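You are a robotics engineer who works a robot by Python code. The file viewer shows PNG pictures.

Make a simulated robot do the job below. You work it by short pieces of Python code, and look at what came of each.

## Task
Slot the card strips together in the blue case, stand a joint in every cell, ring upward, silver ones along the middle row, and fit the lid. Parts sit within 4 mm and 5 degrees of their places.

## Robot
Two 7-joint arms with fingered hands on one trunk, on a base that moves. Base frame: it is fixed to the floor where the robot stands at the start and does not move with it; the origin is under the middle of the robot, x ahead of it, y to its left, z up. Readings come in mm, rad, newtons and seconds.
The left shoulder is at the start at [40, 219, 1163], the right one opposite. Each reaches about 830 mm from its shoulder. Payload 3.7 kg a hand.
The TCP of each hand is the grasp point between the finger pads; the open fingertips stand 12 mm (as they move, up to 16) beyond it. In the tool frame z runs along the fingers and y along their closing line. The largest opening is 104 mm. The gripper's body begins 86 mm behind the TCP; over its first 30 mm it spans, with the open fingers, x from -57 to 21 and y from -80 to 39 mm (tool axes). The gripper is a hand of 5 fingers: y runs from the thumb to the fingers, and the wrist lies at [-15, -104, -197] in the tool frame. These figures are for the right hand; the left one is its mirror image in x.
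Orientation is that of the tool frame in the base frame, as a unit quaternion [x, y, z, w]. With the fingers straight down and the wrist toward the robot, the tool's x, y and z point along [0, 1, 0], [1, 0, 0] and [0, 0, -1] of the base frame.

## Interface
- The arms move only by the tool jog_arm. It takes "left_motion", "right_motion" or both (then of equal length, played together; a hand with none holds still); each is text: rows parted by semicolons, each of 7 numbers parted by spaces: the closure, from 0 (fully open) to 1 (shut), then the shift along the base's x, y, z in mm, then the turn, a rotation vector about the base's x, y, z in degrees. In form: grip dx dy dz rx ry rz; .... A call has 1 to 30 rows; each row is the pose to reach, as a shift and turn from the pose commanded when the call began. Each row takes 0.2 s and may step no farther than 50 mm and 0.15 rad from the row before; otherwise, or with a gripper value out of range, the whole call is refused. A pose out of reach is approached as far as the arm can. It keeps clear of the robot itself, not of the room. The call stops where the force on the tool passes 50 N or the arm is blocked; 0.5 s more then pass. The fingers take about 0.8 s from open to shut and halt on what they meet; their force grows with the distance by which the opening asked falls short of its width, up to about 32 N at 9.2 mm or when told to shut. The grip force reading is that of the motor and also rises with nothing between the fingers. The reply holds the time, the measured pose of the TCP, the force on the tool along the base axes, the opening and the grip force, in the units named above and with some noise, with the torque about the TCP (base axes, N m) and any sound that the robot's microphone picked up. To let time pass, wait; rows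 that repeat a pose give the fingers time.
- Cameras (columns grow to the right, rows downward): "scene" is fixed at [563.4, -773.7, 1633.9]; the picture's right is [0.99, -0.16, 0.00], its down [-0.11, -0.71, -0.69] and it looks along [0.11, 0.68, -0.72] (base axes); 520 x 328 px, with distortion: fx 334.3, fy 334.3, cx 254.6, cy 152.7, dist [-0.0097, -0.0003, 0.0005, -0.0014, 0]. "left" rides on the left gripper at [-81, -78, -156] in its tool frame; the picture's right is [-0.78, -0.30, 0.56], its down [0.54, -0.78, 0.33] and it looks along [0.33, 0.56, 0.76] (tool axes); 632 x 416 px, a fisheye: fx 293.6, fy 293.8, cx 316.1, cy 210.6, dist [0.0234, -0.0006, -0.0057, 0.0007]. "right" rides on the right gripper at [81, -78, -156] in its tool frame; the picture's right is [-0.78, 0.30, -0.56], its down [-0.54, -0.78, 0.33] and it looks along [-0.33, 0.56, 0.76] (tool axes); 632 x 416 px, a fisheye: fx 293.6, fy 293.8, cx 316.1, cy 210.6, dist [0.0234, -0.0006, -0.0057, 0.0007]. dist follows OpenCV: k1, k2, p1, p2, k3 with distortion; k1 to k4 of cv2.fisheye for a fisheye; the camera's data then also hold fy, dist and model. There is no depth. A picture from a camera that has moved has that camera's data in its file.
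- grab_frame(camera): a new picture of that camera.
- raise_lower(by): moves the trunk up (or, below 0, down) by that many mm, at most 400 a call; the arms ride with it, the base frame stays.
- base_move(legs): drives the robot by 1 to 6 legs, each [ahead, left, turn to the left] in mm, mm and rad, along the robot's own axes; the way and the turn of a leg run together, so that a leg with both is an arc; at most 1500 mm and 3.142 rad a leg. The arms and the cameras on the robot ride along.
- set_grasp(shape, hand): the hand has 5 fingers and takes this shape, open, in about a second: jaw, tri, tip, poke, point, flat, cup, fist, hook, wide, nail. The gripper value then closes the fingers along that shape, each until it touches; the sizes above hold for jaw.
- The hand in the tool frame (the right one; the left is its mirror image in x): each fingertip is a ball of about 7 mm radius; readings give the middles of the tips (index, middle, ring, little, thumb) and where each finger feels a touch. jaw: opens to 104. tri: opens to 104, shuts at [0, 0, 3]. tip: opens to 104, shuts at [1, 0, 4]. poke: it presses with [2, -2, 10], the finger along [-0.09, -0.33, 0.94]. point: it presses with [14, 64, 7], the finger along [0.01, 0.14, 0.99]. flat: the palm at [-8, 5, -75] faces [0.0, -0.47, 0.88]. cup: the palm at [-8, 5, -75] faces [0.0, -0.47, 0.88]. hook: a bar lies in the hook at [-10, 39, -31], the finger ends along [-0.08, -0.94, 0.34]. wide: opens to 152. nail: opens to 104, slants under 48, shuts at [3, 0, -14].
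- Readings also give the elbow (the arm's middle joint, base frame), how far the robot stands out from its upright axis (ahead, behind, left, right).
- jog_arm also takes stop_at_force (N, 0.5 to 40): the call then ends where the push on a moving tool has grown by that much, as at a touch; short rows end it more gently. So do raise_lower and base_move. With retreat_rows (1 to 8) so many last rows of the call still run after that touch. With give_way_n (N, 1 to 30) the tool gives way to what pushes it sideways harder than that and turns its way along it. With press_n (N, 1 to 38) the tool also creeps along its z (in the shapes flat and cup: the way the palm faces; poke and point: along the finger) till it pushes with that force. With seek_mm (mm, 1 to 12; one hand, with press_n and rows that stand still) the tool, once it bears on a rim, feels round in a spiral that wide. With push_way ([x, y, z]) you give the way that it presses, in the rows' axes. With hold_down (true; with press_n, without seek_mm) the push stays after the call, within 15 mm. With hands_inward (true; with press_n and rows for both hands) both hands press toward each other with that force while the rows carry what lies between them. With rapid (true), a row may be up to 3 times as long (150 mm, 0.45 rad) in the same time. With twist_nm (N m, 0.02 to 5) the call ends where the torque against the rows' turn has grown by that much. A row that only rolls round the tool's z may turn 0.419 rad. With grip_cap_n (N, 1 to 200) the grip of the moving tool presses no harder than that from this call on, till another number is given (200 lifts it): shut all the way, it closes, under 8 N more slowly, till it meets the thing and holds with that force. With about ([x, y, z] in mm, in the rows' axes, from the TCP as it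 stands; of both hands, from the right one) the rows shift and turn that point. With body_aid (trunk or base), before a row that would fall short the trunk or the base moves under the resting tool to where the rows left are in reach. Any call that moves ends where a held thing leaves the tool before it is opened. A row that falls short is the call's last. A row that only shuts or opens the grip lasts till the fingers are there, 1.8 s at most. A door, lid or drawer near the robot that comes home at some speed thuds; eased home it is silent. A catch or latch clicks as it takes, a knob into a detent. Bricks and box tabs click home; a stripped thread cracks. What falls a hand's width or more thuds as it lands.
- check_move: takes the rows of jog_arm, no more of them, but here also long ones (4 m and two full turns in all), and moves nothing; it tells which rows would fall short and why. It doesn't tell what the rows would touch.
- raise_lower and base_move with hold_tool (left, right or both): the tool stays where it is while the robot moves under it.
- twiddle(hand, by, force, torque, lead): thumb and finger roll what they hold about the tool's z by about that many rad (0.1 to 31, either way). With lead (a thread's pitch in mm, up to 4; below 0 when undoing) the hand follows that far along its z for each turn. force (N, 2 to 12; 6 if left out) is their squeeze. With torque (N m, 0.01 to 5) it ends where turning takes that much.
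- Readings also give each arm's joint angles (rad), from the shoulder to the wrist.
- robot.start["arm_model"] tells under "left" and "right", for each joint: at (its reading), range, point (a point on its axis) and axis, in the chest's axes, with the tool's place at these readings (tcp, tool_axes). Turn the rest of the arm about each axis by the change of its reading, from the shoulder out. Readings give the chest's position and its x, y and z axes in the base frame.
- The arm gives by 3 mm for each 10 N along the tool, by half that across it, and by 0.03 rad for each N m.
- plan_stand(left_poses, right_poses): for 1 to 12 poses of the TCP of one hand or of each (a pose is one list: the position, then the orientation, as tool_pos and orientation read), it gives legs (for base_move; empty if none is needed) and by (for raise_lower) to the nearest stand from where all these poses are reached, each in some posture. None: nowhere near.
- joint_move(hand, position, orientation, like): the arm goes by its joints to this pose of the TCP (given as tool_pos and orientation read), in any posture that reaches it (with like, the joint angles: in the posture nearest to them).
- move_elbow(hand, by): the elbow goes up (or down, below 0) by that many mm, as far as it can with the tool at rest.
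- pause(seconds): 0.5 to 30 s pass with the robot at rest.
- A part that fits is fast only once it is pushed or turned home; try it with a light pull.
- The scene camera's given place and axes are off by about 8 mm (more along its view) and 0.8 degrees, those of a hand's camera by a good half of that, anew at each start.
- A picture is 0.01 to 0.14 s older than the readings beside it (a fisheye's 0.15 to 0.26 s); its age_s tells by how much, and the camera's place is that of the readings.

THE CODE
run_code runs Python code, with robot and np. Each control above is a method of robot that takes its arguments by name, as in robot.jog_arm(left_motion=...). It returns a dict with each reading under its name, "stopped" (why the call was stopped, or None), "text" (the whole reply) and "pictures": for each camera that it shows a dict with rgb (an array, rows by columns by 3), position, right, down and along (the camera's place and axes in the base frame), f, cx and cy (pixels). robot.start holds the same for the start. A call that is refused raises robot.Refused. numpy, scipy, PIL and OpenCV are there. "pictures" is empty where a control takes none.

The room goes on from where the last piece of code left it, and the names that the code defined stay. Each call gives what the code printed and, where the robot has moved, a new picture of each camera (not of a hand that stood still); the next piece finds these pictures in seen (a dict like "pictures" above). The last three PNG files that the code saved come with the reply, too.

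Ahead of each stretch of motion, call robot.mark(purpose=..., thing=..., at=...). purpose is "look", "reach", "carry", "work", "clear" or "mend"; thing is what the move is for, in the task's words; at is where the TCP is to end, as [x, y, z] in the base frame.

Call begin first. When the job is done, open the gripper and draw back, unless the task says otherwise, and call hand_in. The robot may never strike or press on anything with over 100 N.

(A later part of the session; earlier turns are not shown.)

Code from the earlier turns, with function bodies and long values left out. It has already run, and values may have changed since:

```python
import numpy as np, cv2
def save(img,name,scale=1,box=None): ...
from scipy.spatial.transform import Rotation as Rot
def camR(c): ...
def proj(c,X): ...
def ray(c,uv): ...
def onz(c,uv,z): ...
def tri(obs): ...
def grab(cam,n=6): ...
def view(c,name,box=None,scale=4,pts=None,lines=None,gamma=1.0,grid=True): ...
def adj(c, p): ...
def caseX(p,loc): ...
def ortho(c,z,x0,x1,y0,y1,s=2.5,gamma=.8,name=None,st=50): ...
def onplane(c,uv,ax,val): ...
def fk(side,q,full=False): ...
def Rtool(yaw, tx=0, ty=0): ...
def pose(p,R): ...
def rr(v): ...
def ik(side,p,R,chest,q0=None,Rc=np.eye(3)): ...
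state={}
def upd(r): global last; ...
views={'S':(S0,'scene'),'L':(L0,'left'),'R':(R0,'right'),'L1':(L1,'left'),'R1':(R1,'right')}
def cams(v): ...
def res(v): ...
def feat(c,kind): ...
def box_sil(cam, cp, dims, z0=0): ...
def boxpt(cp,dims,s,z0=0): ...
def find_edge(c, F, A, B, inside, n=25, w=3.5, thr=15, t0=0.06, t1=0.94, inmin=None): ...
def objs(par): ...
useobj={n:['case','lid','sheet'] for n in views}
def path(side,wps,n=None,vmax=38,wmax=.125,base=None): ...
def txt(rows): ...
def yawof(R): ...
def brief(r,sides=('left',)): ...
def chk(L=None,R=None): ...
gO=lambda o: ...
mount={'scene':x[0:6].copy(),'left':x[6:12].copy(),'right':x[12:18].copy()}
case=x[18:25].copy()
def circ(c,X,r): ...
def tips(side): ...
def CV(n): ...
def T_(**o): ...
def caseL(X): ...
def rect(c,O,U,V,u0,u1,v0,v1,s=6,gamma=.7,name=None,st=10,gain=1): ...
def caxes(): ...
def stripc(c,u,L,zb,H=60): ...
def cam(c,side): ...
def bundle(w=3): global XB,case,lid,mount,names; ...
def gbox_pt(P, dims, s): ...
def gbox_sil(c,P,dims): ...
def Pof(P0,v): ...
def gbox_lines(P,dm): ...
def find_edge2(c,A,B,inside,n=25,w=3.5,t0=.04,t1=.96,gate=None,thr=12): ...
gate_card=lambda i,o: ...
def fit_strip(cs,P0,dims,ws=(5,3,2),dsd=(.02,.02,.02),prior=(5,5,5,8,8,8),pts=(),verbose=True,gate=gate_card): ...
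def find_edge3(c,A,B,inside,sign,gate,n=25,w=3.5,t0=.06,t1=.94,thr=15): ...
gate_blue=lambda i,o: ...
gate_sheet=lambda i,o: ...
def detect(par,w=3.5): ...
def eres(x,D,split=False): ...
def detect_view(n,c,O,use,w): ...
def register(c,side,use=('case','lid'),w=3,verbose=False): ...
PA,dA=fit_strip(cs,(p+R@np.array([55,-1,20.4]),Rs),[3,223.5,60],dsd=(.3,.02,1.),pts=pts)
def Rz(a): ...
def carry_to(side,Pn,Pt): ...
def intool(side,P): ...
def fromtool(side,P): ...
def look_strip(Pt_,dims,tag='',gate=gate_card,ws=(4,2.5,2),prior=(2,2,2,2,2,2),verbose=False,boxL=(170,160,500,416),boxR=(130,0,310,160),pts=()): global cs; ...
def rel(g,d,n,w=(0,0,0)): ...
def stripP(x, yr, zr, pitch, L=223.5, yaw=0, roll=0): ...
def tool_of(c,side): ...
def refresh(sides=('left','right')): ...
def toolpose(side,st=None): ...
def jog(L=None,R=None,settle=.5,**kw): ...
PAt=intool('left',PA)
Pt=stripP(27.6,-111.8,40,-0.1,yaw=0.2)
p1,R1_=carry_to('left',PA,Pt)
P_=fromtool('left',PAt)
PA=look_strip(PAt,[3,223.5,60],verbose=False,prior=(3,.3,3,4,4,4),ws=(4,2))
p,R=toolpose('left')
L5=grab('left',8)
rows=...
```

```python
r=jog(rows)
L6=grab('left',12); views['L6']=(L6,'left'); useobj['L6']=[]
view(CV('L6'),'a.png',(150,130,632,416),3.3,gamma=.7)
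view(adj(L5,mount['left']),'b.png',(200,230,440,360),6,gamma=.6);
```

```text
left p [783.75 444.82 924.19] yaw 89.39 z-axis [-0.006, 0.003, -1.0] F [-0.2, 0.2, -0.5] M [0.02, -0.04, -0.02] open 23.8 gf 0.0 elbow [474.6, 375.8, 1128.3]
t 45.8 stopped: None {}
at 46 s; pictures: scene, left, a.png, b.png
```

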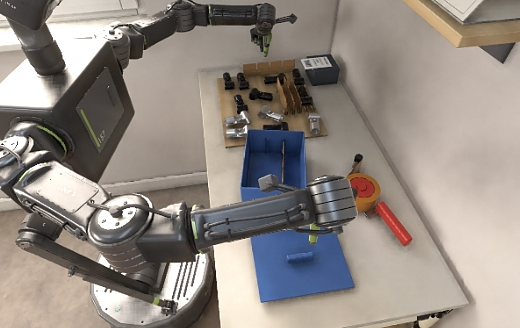

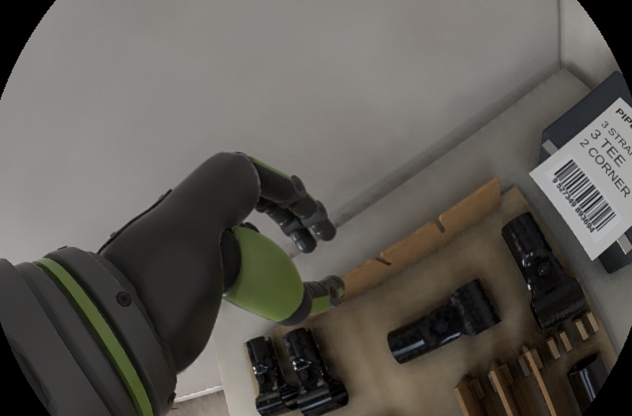

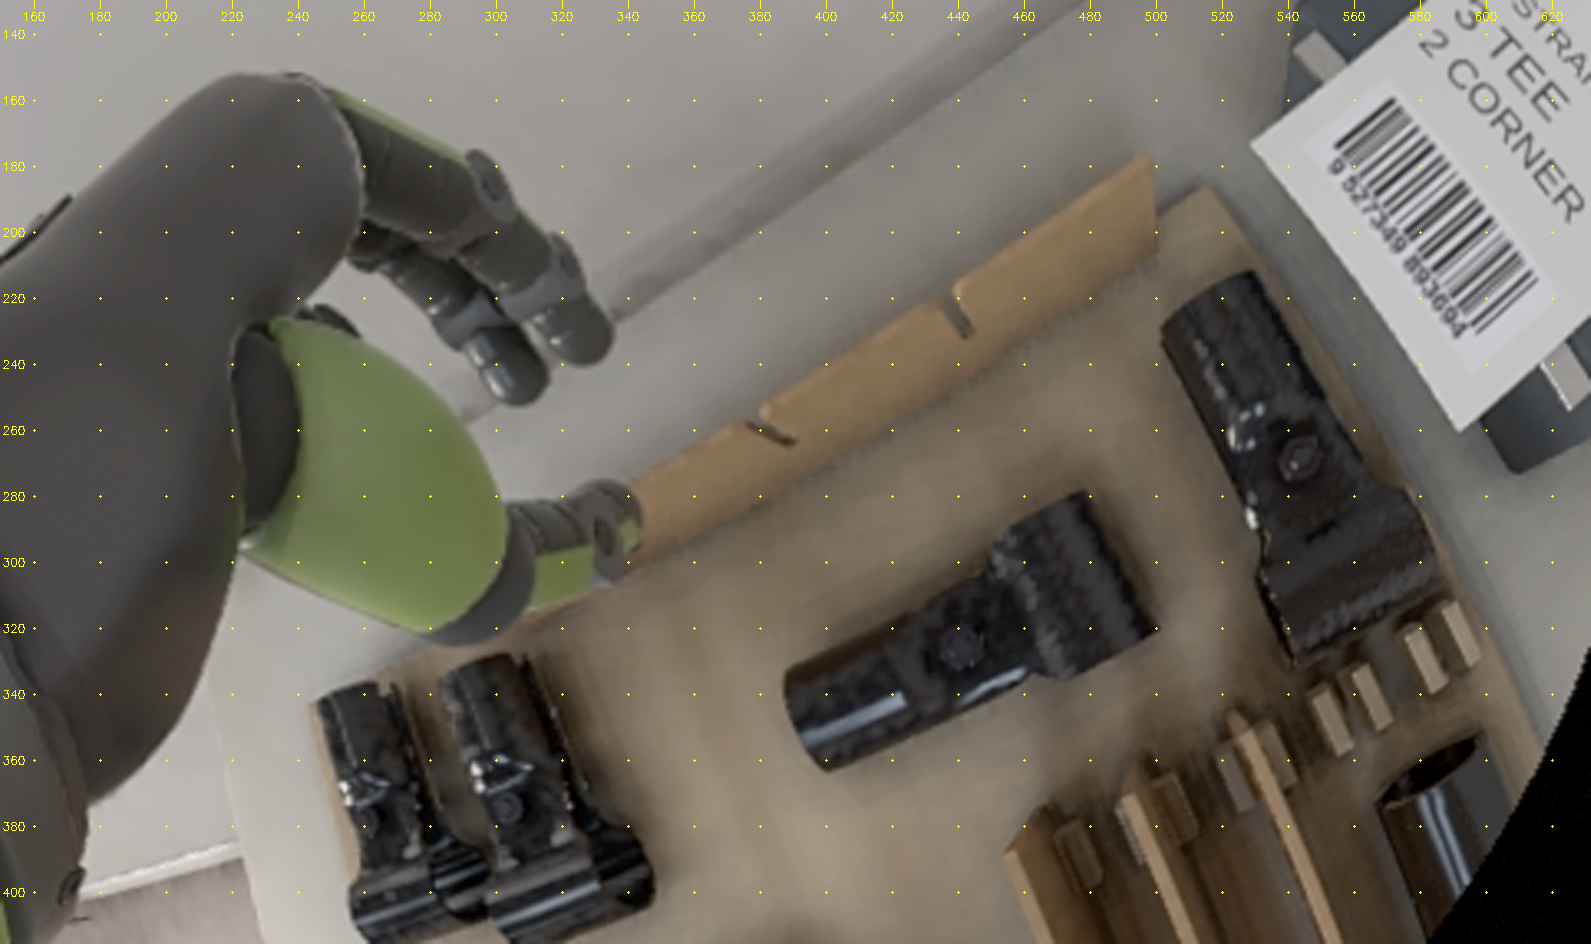

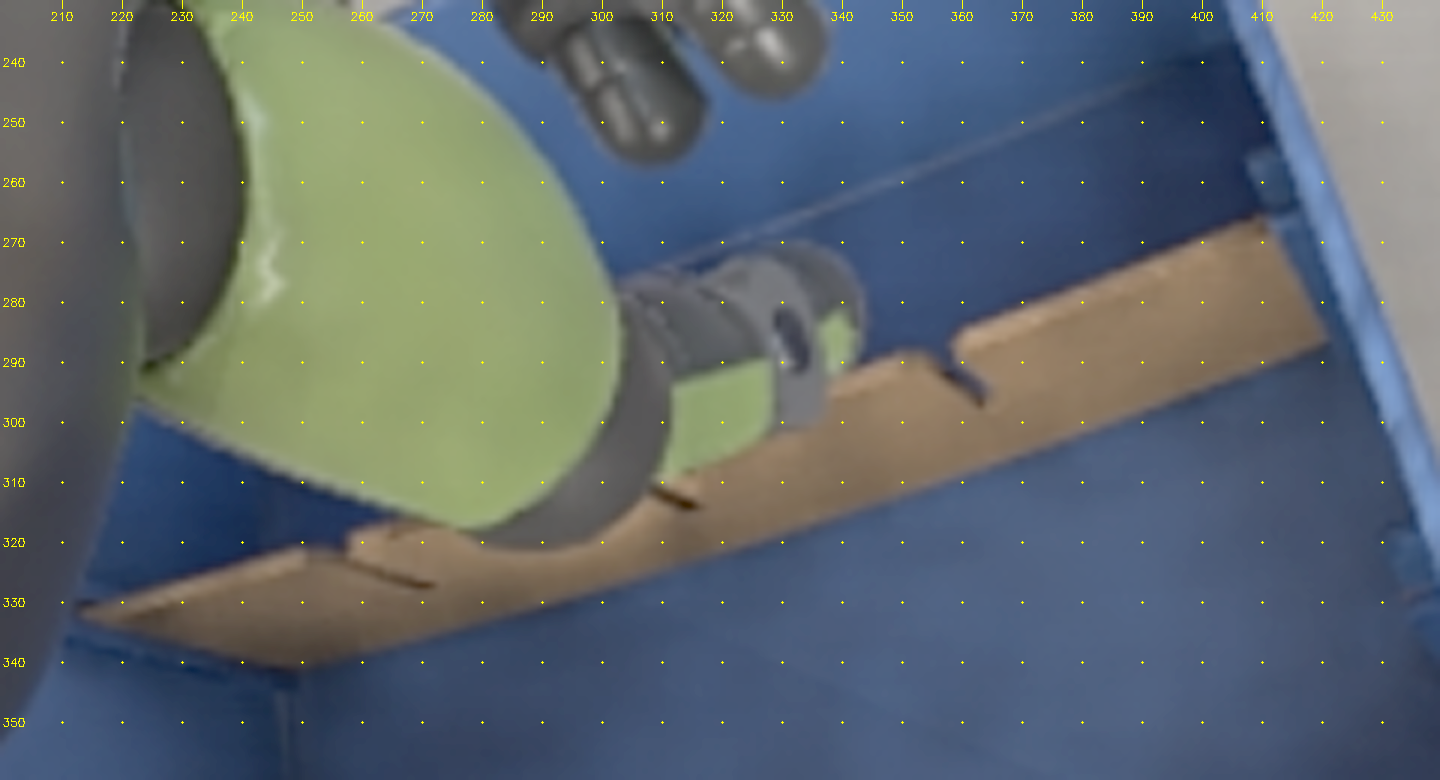

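```python
print('B far',T_(S=(294.7,58.7),L=(279,157.5),L1=(231,341.5),L6=(497,176.5)))
print('B bot far',T_(L6=(501,203.5),L1=(253,342)))
for z in (868,870,872): print(z,onz(CV('L6'),[(496.5,177.5),(435.5,219),(376.5,255.5),(345,274.5)],z).round(1).tolist())
print(onz(CV('L6'),[(501,203.5),(345,299),(305,320)],809))
print('s1 l',T_(L=(331.3,155),L1=(286.5,354.8),L2=(222,384.3),L6=(456,388)))
print('s2 l',T_(L=(326.8,146.5),L1=(280,342.3),L2=(218,362.3),L6=(492,370.5)))
print('s3 l',T_(L=(322.5,138.5),L2=(214,341),L6=(522.5,351)))
c5=register(L5,'left',verbose=True)
ex,ey,ez=caxes()
rect(c5,case[:3]+ex*26,-ey,ez,-120,120,-5,85,s=6,gain=1.2,name='a.png');
```

```text
B far ([917.7, 448.3, 869.9], [[0.0, 0.4], [-1.4, -0.5], [0.4, 0.6], [0.6, 1.3]])
B bot far ([922.3, 452.9, 799.6], [[0.2, -0.0], [-0.0, 0.1]])
868 [[917.7, 449.8, 868.0], [860.2, 449.8, 868.0], [805.1, 450.2, 868.0], [773.4, 450.0, 868.0]]
870 [[917.2, 449.0, 870.0], [860.2, 449.0, 870.0], [805.6, 449.4, 870.0], [774.2, 449.1, 870.0]]
872 [[916.7, 448.2, 872.0], [860.3, 448.2, 872.0], [806.2, 448.6, 872.0], [775.1, 448.3, 872.0]]
[[920.21 450.   809.  ]
 [737.97 449.97 809.  ]
 [682.25 449.5  809.  ]]
s1 l ([818.5, 332.2, 870.5], [[-0.5, 0.4], [0.0, -0.2], [0.3, -0.7], [-0.8, 1.4]])
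s2 l ([845.6, 332.5, 870.1], [[-0.3, 0.4], [0.1, -0.1], [-0.1, -0.6], [-0.2, 1.2]])
s3 l ([871.1, 333.1, 870.5], [[-0.2, 0.8], [-0.4, 0.7], [3.5, 1.2]])
reg left [-0.11  0.47  0.65  0.02  0.35  0.04] 138 0.49
at 46 s; pictures: a.png
```

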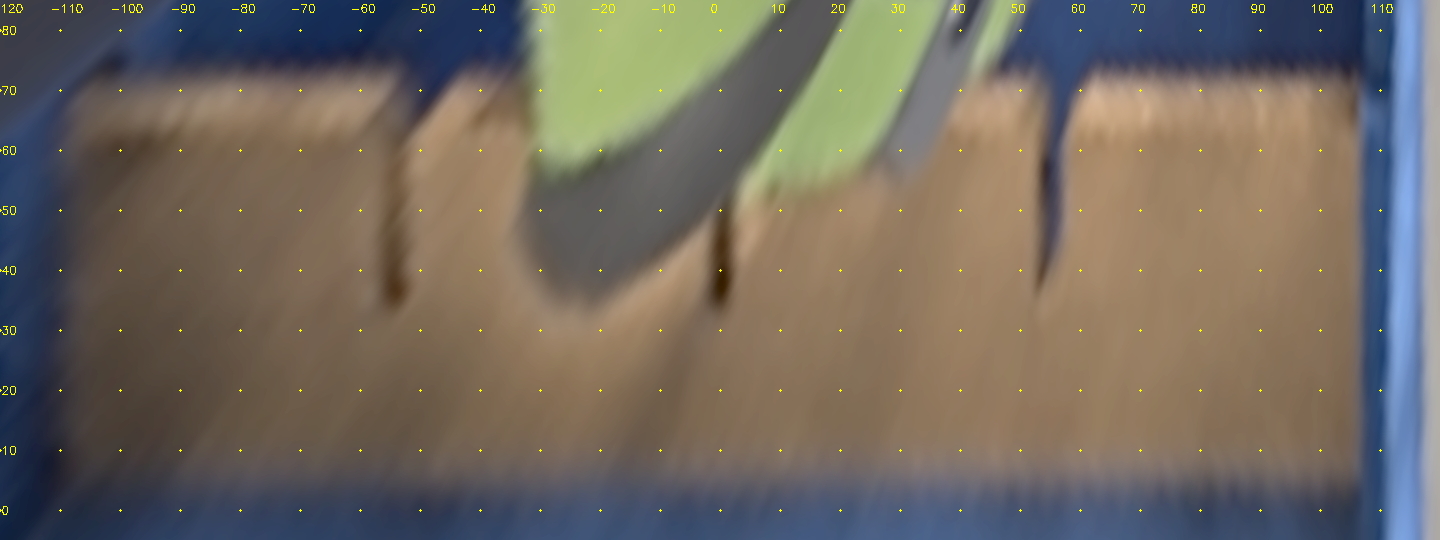

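```python
rows=path('left',[([785.6,449.3,895],Rtool(90),gO(20)),([785.6,449.3,858.5],Rtool(90),gO(16))],vmax=20)
rows+=[(1.0,rows[-1][1],rows[-1][2])]
r=jog(rows,grip_cap_n=24); print(state['left_fingertips'],state.get('left_touch'))
L7=grab('left',8)
PB=(np.array([805.6,449.2,839.5]),Rz(90)); PBt=intool('left',PB); print(PBt)
view(cam(L7,'left'),'a.png',(190,130,560,416),4,gamma=.7,lines=gbox_lines(PB,dA)[:1]);
```

```text
left p [785.99 448.46 859.19] yaw 90.28 z-axis [0.003, -0.001, -1.0] F [0.9, 1.1, 0.0] M [0.02, -0.05, -0.04] open 2.7 gf 23.9 elbow [477.7, 366.0, 1102.3]
t 48.5 stopped: None {'left_touch': [[-1.5, 2.1, 2.7], [10.1, 1.3, 3.9], None, None, [1.3, -2.1, 1.1]]}
[[-1.8, 5.7, 2.7], [10.3, 5.5, 3.3], [25.5, -7.0, -60.3], [35.8, -6.7, -66.4], [1.0, -6.3, 2.3]] [[-1.5, 2.1, 2.7], [10.1, 1.3, 3.9], None, None, [1.3, -2.1, 1.1]]
(array([-19.56,   0.66,  19.75]), array([[-0.,  1., -0.],
       [ 1.,  0., -0.],
       [-0., -0., -1.]]))
at 49 s; pictures: scene, left, a.png
```

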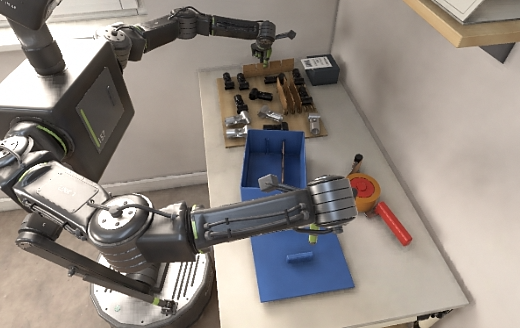

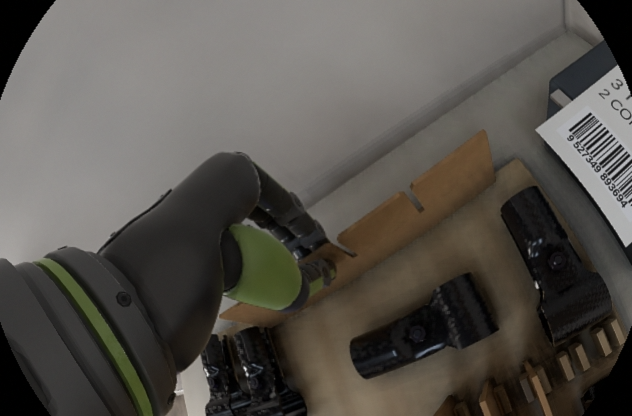

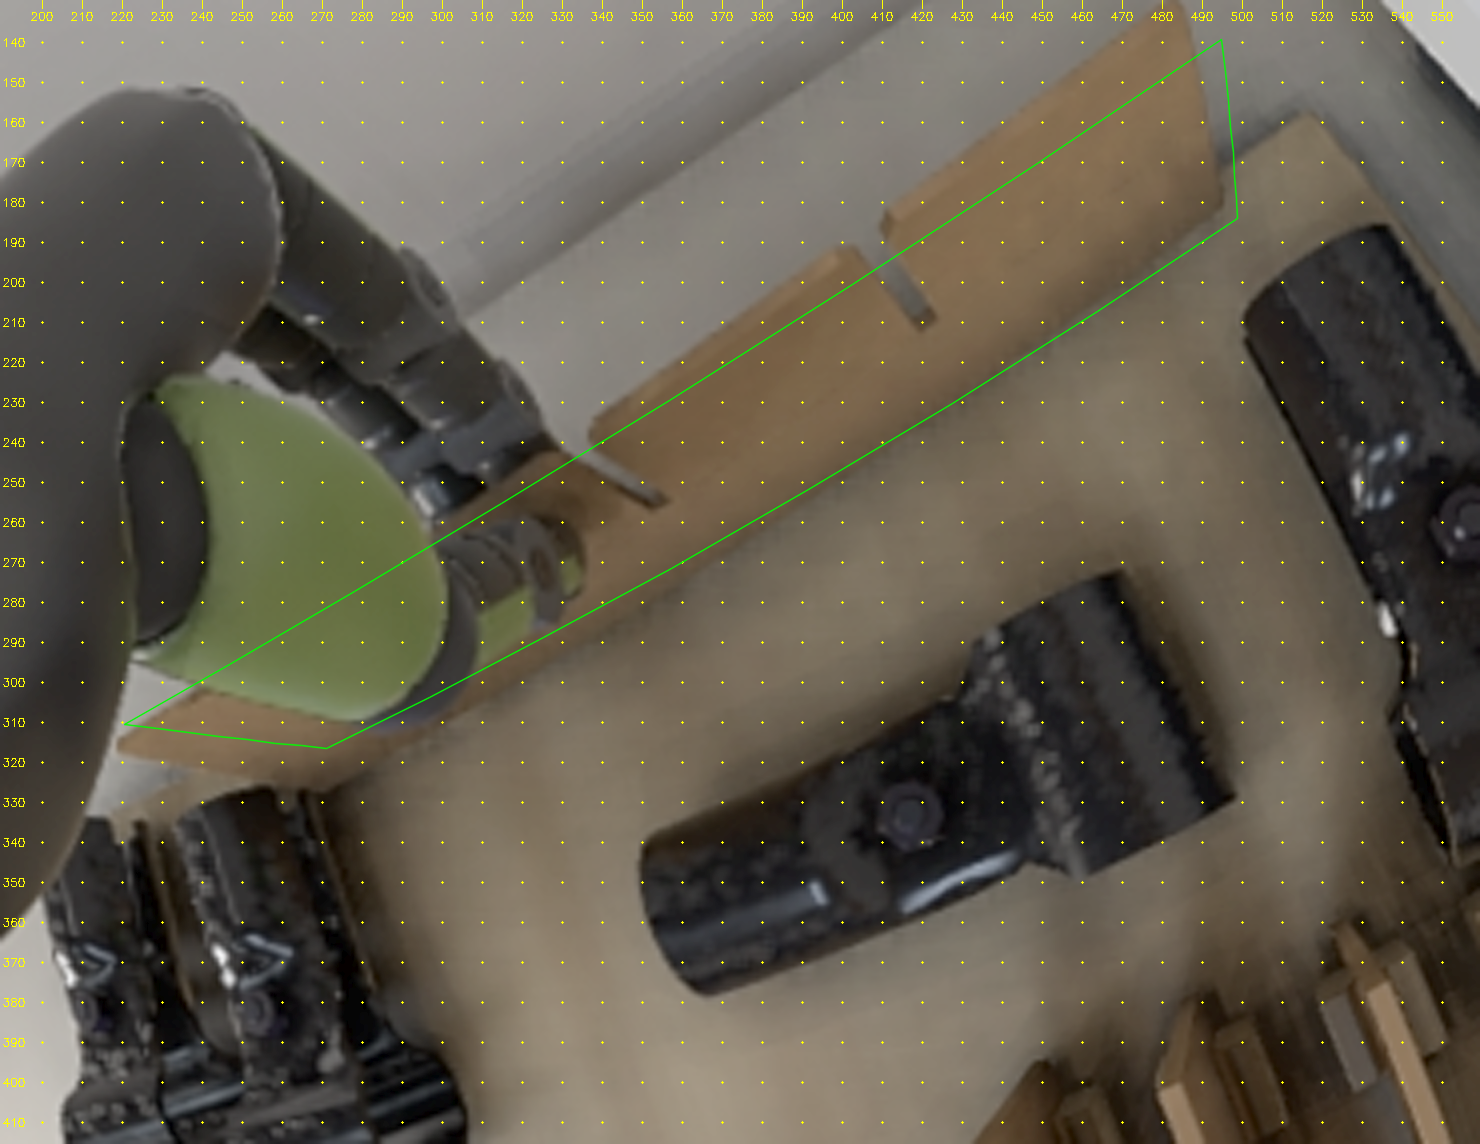

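```python
p,R=toolpose('left')
tgt=caseX(case,[-27.4+4,19.6,0])[0]; tgt[2]=976
robot.mark(purpose='carry',thing='long card strip',at=[float(tgt[0]),float(tgt[1]),859])
Rt=Rtool(case[3]-2,0,0); Rt=Rot.from_rotvec(-ey*np.radians(3)).as_matrix()@Rt
rows=path('left',[(p+[0,0,25],R,1),(p+[0,-5,80],R,1),([775,380,990],Rtool(80),1),(tgt+[5,40,14],Rtool(-8),1),(tgt,Rt,1)],vmax=36,wmax=.11)
print(len(rows))
r=jog(rows); print(state['left_fingertips'],state['left_touch'])
cs=[register(grab('left',10),'left',verbose=True),register(grab('right',10),'right',verbose=True)]
PB=fromtool('left',PBt)
view(cs[0],'a.png',(190,110,560,416),4,gamma=.7,lines=gbox_lines(PB,dA)[:1]);view(cs[1],'b.png',(110,0,300,150),7,gamma=.7,lines=gbox_lines(PB,dA)[:1]);
```

```text
21
left p [ 693.49 -107.46  977.07] yaw -15.27 z-axis [0.046, -0.018, -0.999] F [0.1, 0.1, 0.1] M [0.0, 0.01, -0.02] open 0.0 gf 24.2 elbow [582.2, 227.1, 1112.2]
t 53.8 stopped: None {'left_touch': [[-8.5, 1.3, 2.4], [7.5, 1.4, 2.8], None, None, [-0.5, -2.2, 2.9]]}
[[-9.1, 4.7, 4.6], [7.4, 5.4, 3.5], [24.4, -4.2, -65.4], [36.8, -4.7, -70.8], [-1.4, -7.0, 3.2]] [[-8.5, 1.3, 2.4], [7.5, 1.4, 2.8], None, None, [-0.5, -2.2, 2.9]]
reg left [ 0.01 -0.18 -1.54  0.05  0.04  0.03] 153 0.55
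reg right [ 0.04  0.51 -1.45 -0.09 -0.   -0.1 ] 190 0.48
at 54 s; pictures: scene, left, a.png, b.png
```

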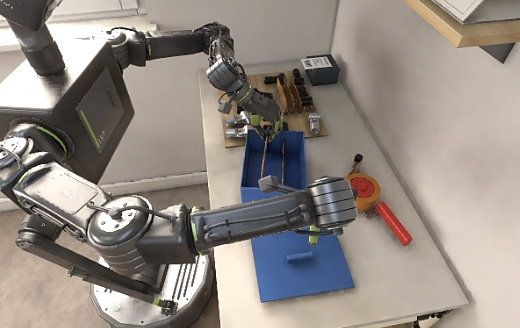

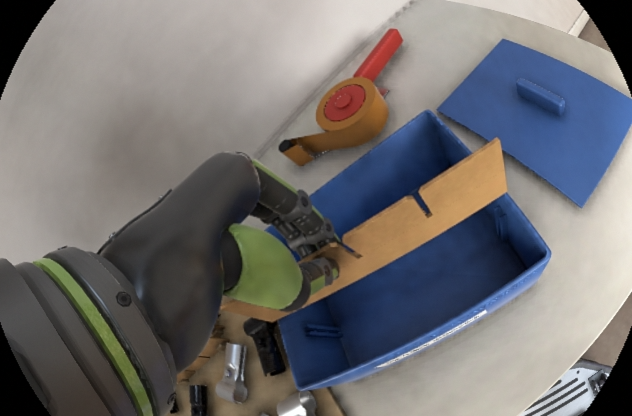

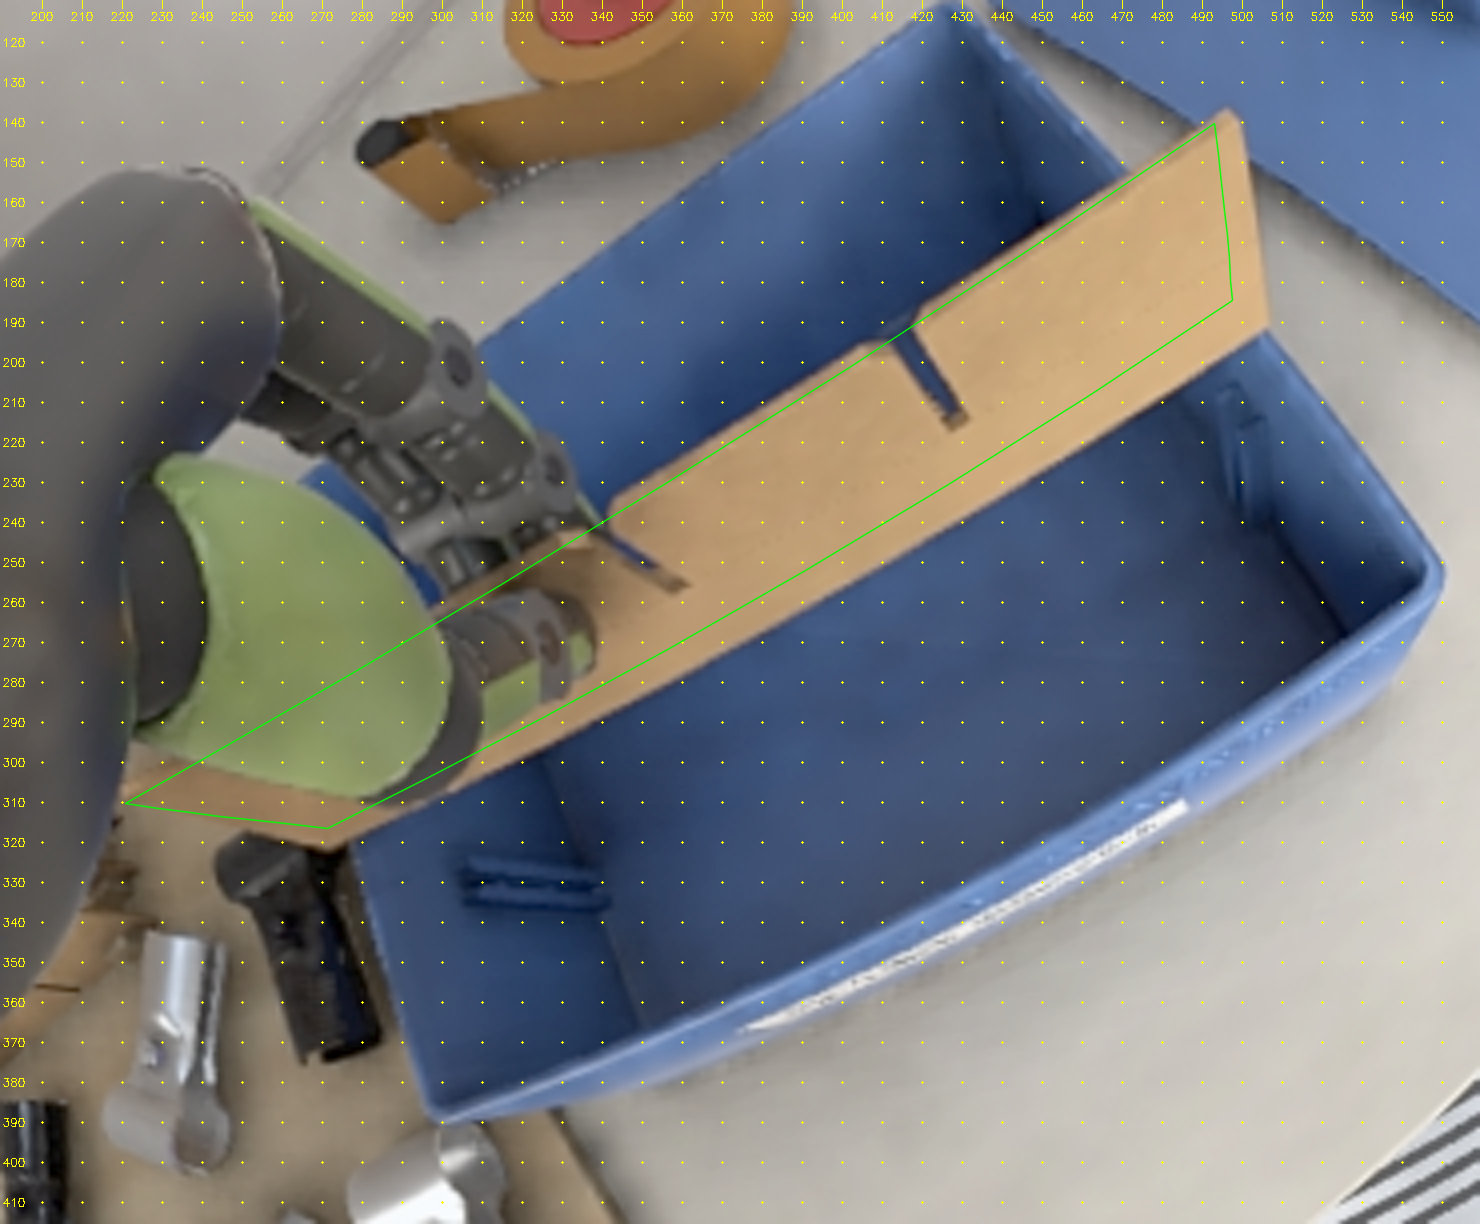

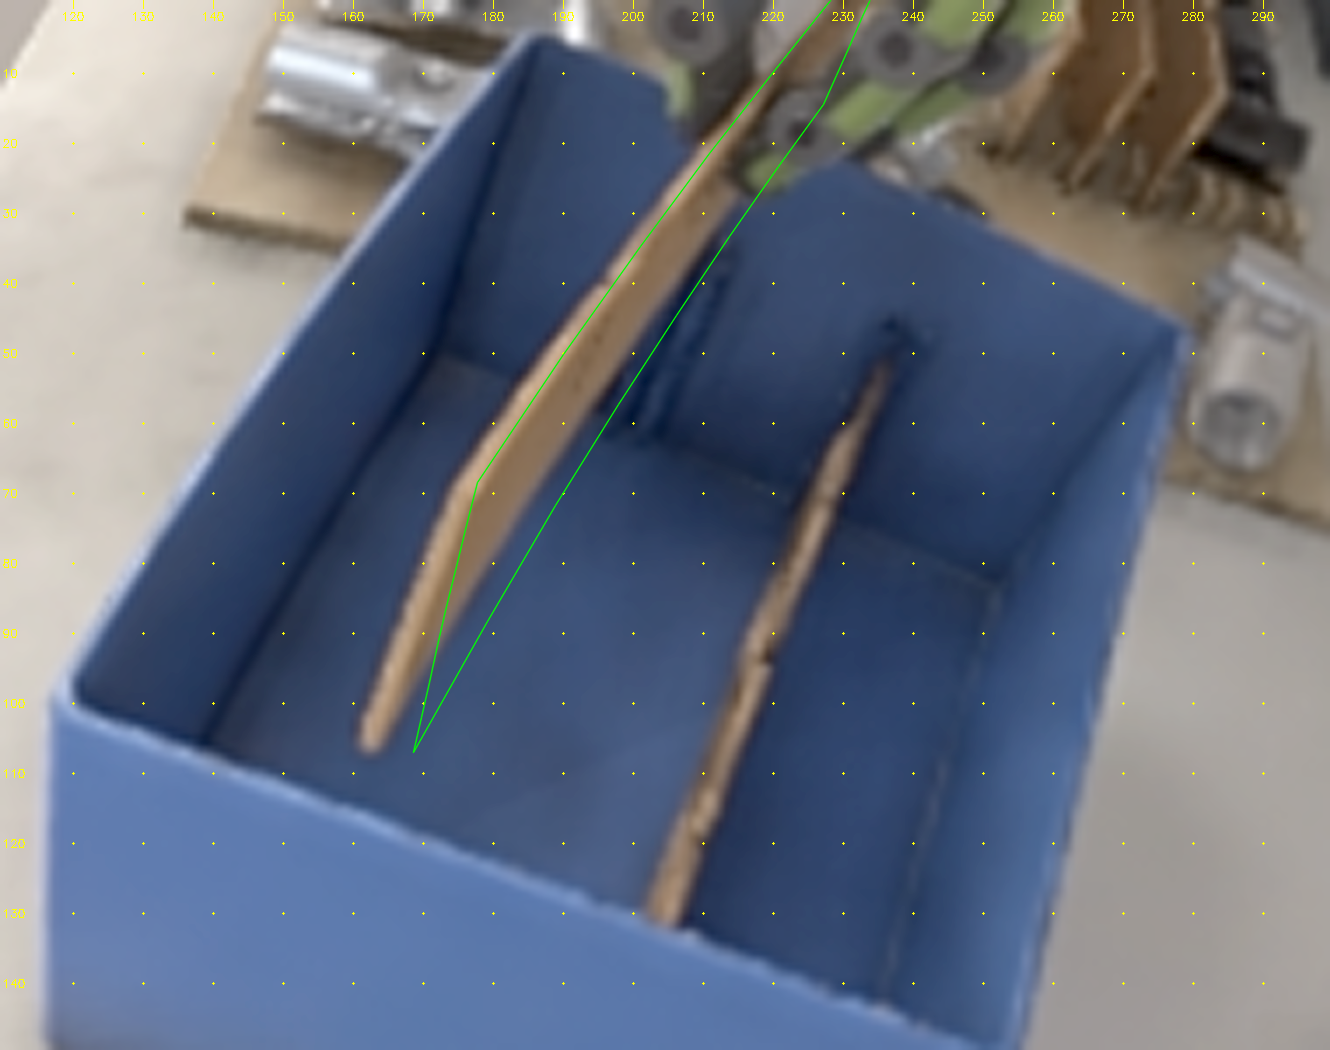

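```python
pts=[(0,(0,0,0),(507,191.5),.7),(0,(1,0,1),(496.5,136.3),.7),(0,(0,1,0),(271,322),1),(1,(.5,0,0),(162.5,107),.7)]
PB0=(PB[0]-ex*3-ey*2,Rot.from_rotvec(ey*np.radians(6)).as_matrix()@PB[1])
PB,dB=fit_strip(cs,PB0,[3,223.5,59.5],ws=(6,3,2),pts=pts,dsd=(.02,1.5,.7)); print(dB)
print(caseL([gbox_pt(PB,dB,(.5,a,b)) for a in (0,1) for b in (0,1)]))
PBt=intool('left',PB); p,R=toolpose('left')
Pt=stripP(-27.4,-111.3,114,0.5)
p1,R1_=carry_to('left',PB,Pt); print(p1-p,np.degrees(Rot.from_matrix(R1_@R.T).as_rotvec()))
r=jog(path('left',[(p1,R1_,1)],n=4),grip_cap_n=8); print(state['left_fingertips'])
BL=(190,110,560,416)
PB=look_strip(PBt,[3,223.5,59.5],verbose=True,prior=(3,3,3,4,4,4),ws=(8,4,2),boxL=BL,boxR=(110,0,300,150))
```

```text
(0, (0, 0, 0), (0, 1, 0)) 54 0.01 0.17
(0, (1, 0, 1), (1, 1, 1)) 24 -0.11 0.47
(0, (0, 0, 0), (0, 0, 1)) 3 0.1 0.02
(1, (0, 0, 1), (0, 1, 1)) 24 -0.03 0.21
(1, (1, 0, 0), (1, 1, 0)) 42 -0.06 0.36
(1, (0, 0, 0), (0, 0, 1)) 15 -0.24 0.2
pts [[-0.0, -0.6], [0.1, 0.4], [0.7, -0.2], [-0.5, -1.3]]
v [-0.9   0.88  0.75  0.35 -0.37 -0.8   0.    2.6   0.73] sd [0.28 0.78 0.26 0.21 0.2  0.09 0.02 1.65 0.37]
[  3.   226.1   60.23]
[[ -33.33 -113.88  123.72]
 [ -30.31 -114.13  183.87]
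 [ -20.94  111.88  124.03]
 [ -17.93  111.63  184.19]]
[-3.48  2.16 -8.75] [-0.33 -2.89  3.12]
left p [ 688.48 -106.29  968.85] yaw -12.22 z-axis [0.096, -0.015, -0.995] F [-0.9, -0.3, 0.1] M [-0.02, -0.02, -0.01] open 0.2 gf 8.5 elbow [578.6, 222.1, 1103.1]
t 55.1 stopped: None {'left_touch': [[-8.9, 1.2, 4.0], [8.6, 0.3, 3.4], None, None, [-1.2, -2.9, 3.3]]}
[[-7.6, 5.8, 4.1], [8.9, 5.6, 3.0], [24.4, -4.2, -65.4], [36.8, -4.7, -70.8], [-0.7, -8.5, 3.2]]
(0, (0, 0, 0), (0, 1, 0)) 48 -0.01 0.22
(0, (1, 0, 1), (1, 1, 1)) 26 -0.1 0.51
(0, (0, 0, 0), (0, 0, 1)) 5 0.11 0.23
(1, (0, 0, 1), (0, 1, 1)) 24 -0.07 0.15
(1, (1, 0, 0), (1, 1, 0)) 15 -0.3 1.12
(1, (0, 0, 0), (0, 0, 1)) 14 -0.07 0.15
pts []
v [ 1.53  0.06 -0.59 -0.06 -1.14  3.43  0.   -0.    0.  ] sd [0.2  0.27 0.36 0.27 0.15 0.13 0.02 0.02 0.02]
corners in case frame
[[ -20.08 -111.67  113.27]
 [ -21.06 -112.69  172.75]
 [ -33.41  111.4   116.87]
 [ -34.4   110.38  176.35]]
at 55 s; pictures: scene, left, a.png, b.png
```

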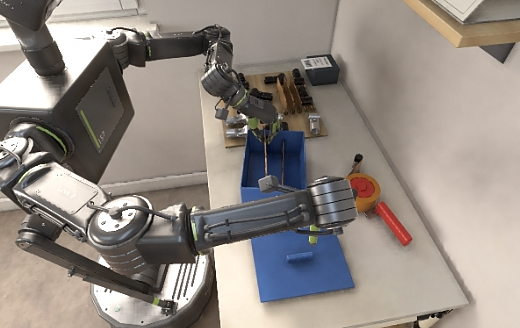

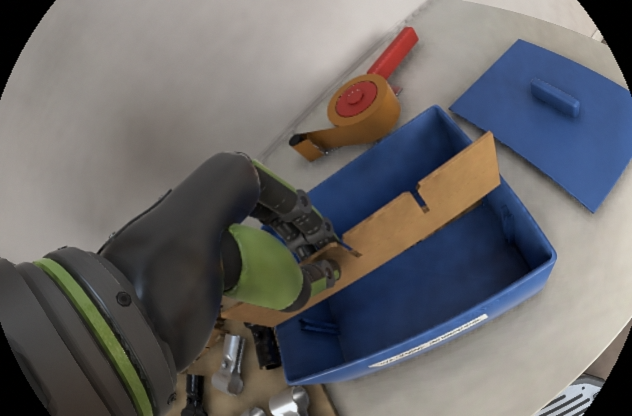

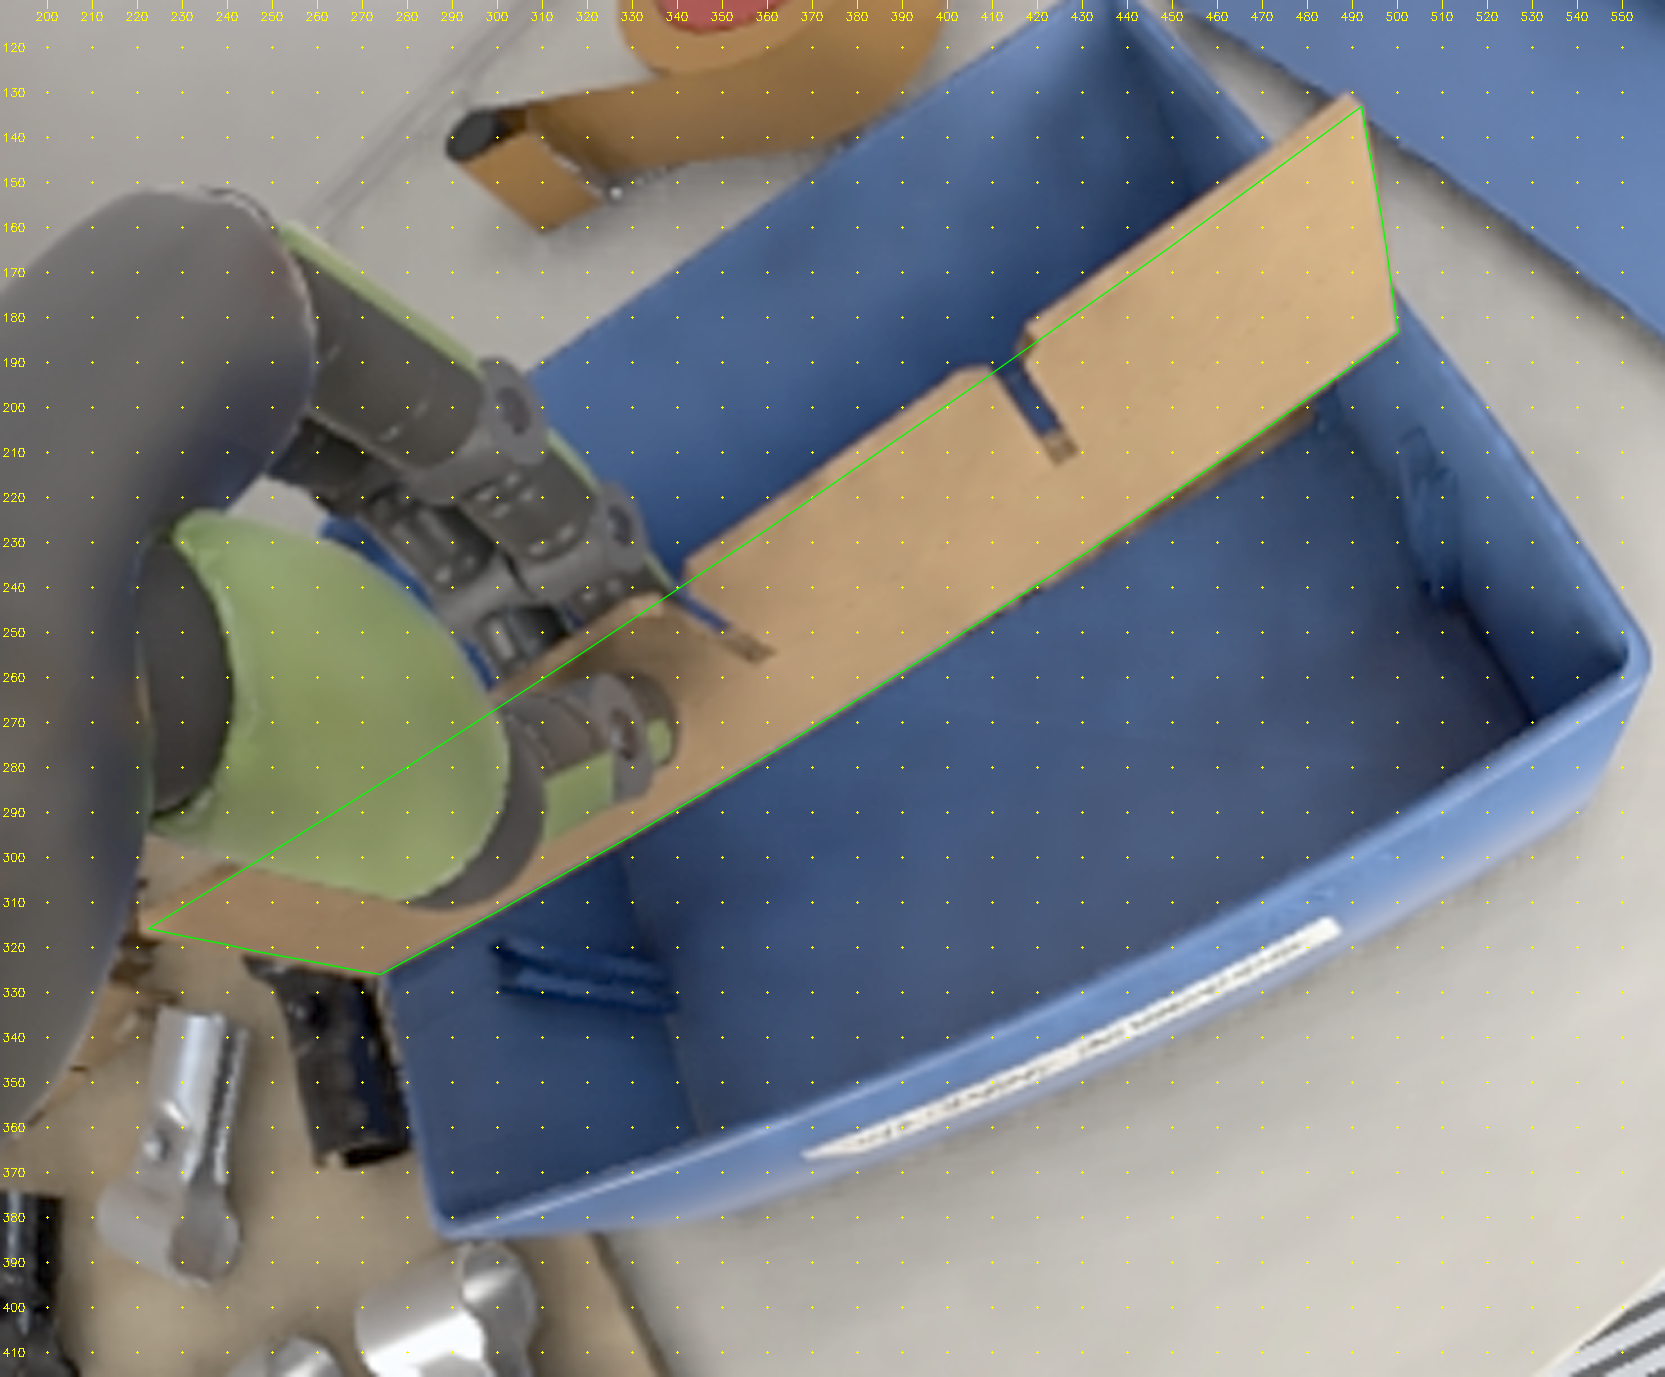

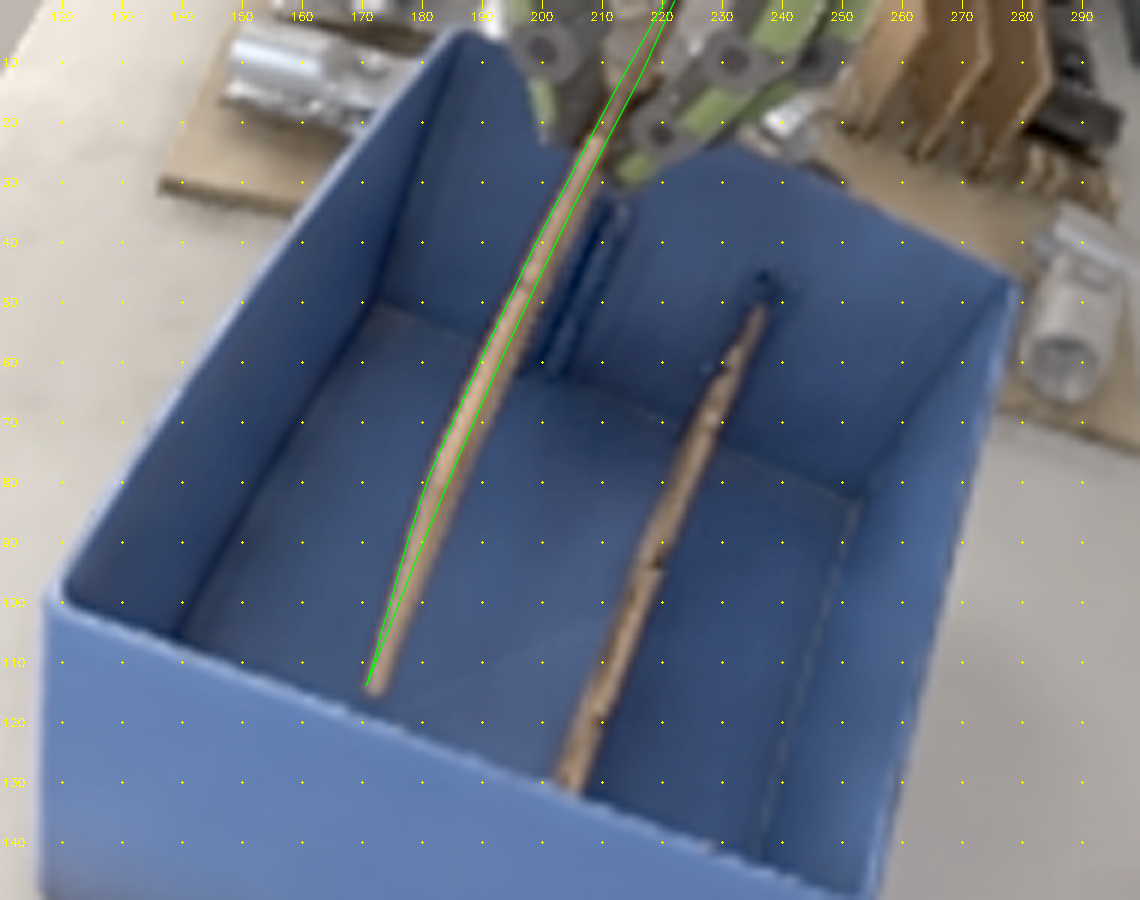

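```python
pts=[(0,(0,0,0),(500.3,183.3),.4),(0,(0,1,0),(274.3,326),.4),(0,(0,1,1),(220.5,316.5),.7)]
PB_,dB=fit_strip(cs,PB,[3,223.5,59.5],ws=(3,2),pts=pts,dsd=(.02,3,1),verbose=False); print(dB, caseL([gbox_pt(PB_,dB,(.5,a,b)) for a in (0,1) for b in (0,1)]))
PBt=intool('left',PB); p,R=toolpose('left')
Pm=stripP(-27.4,-109.8,113,1.6);Pt=stripP(-27.4,-110.2,104,2.4)
pm,Rm=carry_to('left',PB,Pm);p1,R1_=carry_to('left',PB,Pt); print(p1-p,np.degrees(Rot.from_matrix(R1_@R.T).as_rotvec()))
r=jog(path('left',[(pm,Rm,1),(p1,R1_,1)],n=5)); print(state['left_fingertips'])
PB=look_strip(PBt,[3,223.5,59.5],verbose=False,prior=(3,3,3,4,4,4),ws=(8,4,2),boxL=BL,boxR=(110,0,300,150))
```

```text
[  3.   224.01  60.05] [[ -19.92 -111.75  112.89]
 [ -21.14 -112.74  172.92]
 [ -33.17  111.84  116.29]
 [ -34.4   110.86  176.32]]
[ 1.44 -0.02 -5.65] [ 1.65  0.69 -3.39]
left p [ 689.6  -104.87  963.51] yaw -15.51 z-axis [0.087, 0.008, -0.996] F [-0.4, 0.7, -0.5] M [0.01, -0.01, -0.02] open 0.3 gf 7.5 elbow [578.2, 226.6, 1105.2]
t 56.6 stopped: None {'left_touch': [[-8.4, 0.5, 3.6], [8.6, -0.1, 3.1], None, None, [-0.7, -2.2, 3.0]]}
[[-7.6, 5.8, 4.1], [7.8, 5.3, 4.2], [24.4, -4.2, -65.4], [36.8, -4.7, -70.8], [-0.7, -8.5, 3.2]]
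corners in case frame
[[ -25.96 -109.29  103.73]
 [ -26.14 -111.54  163.19]
 [ -28.24  114.04  112.16]
 [ -28.42  111.79  171.62]]
at 57 s; pictures: scene, left, a.png, b.png
```

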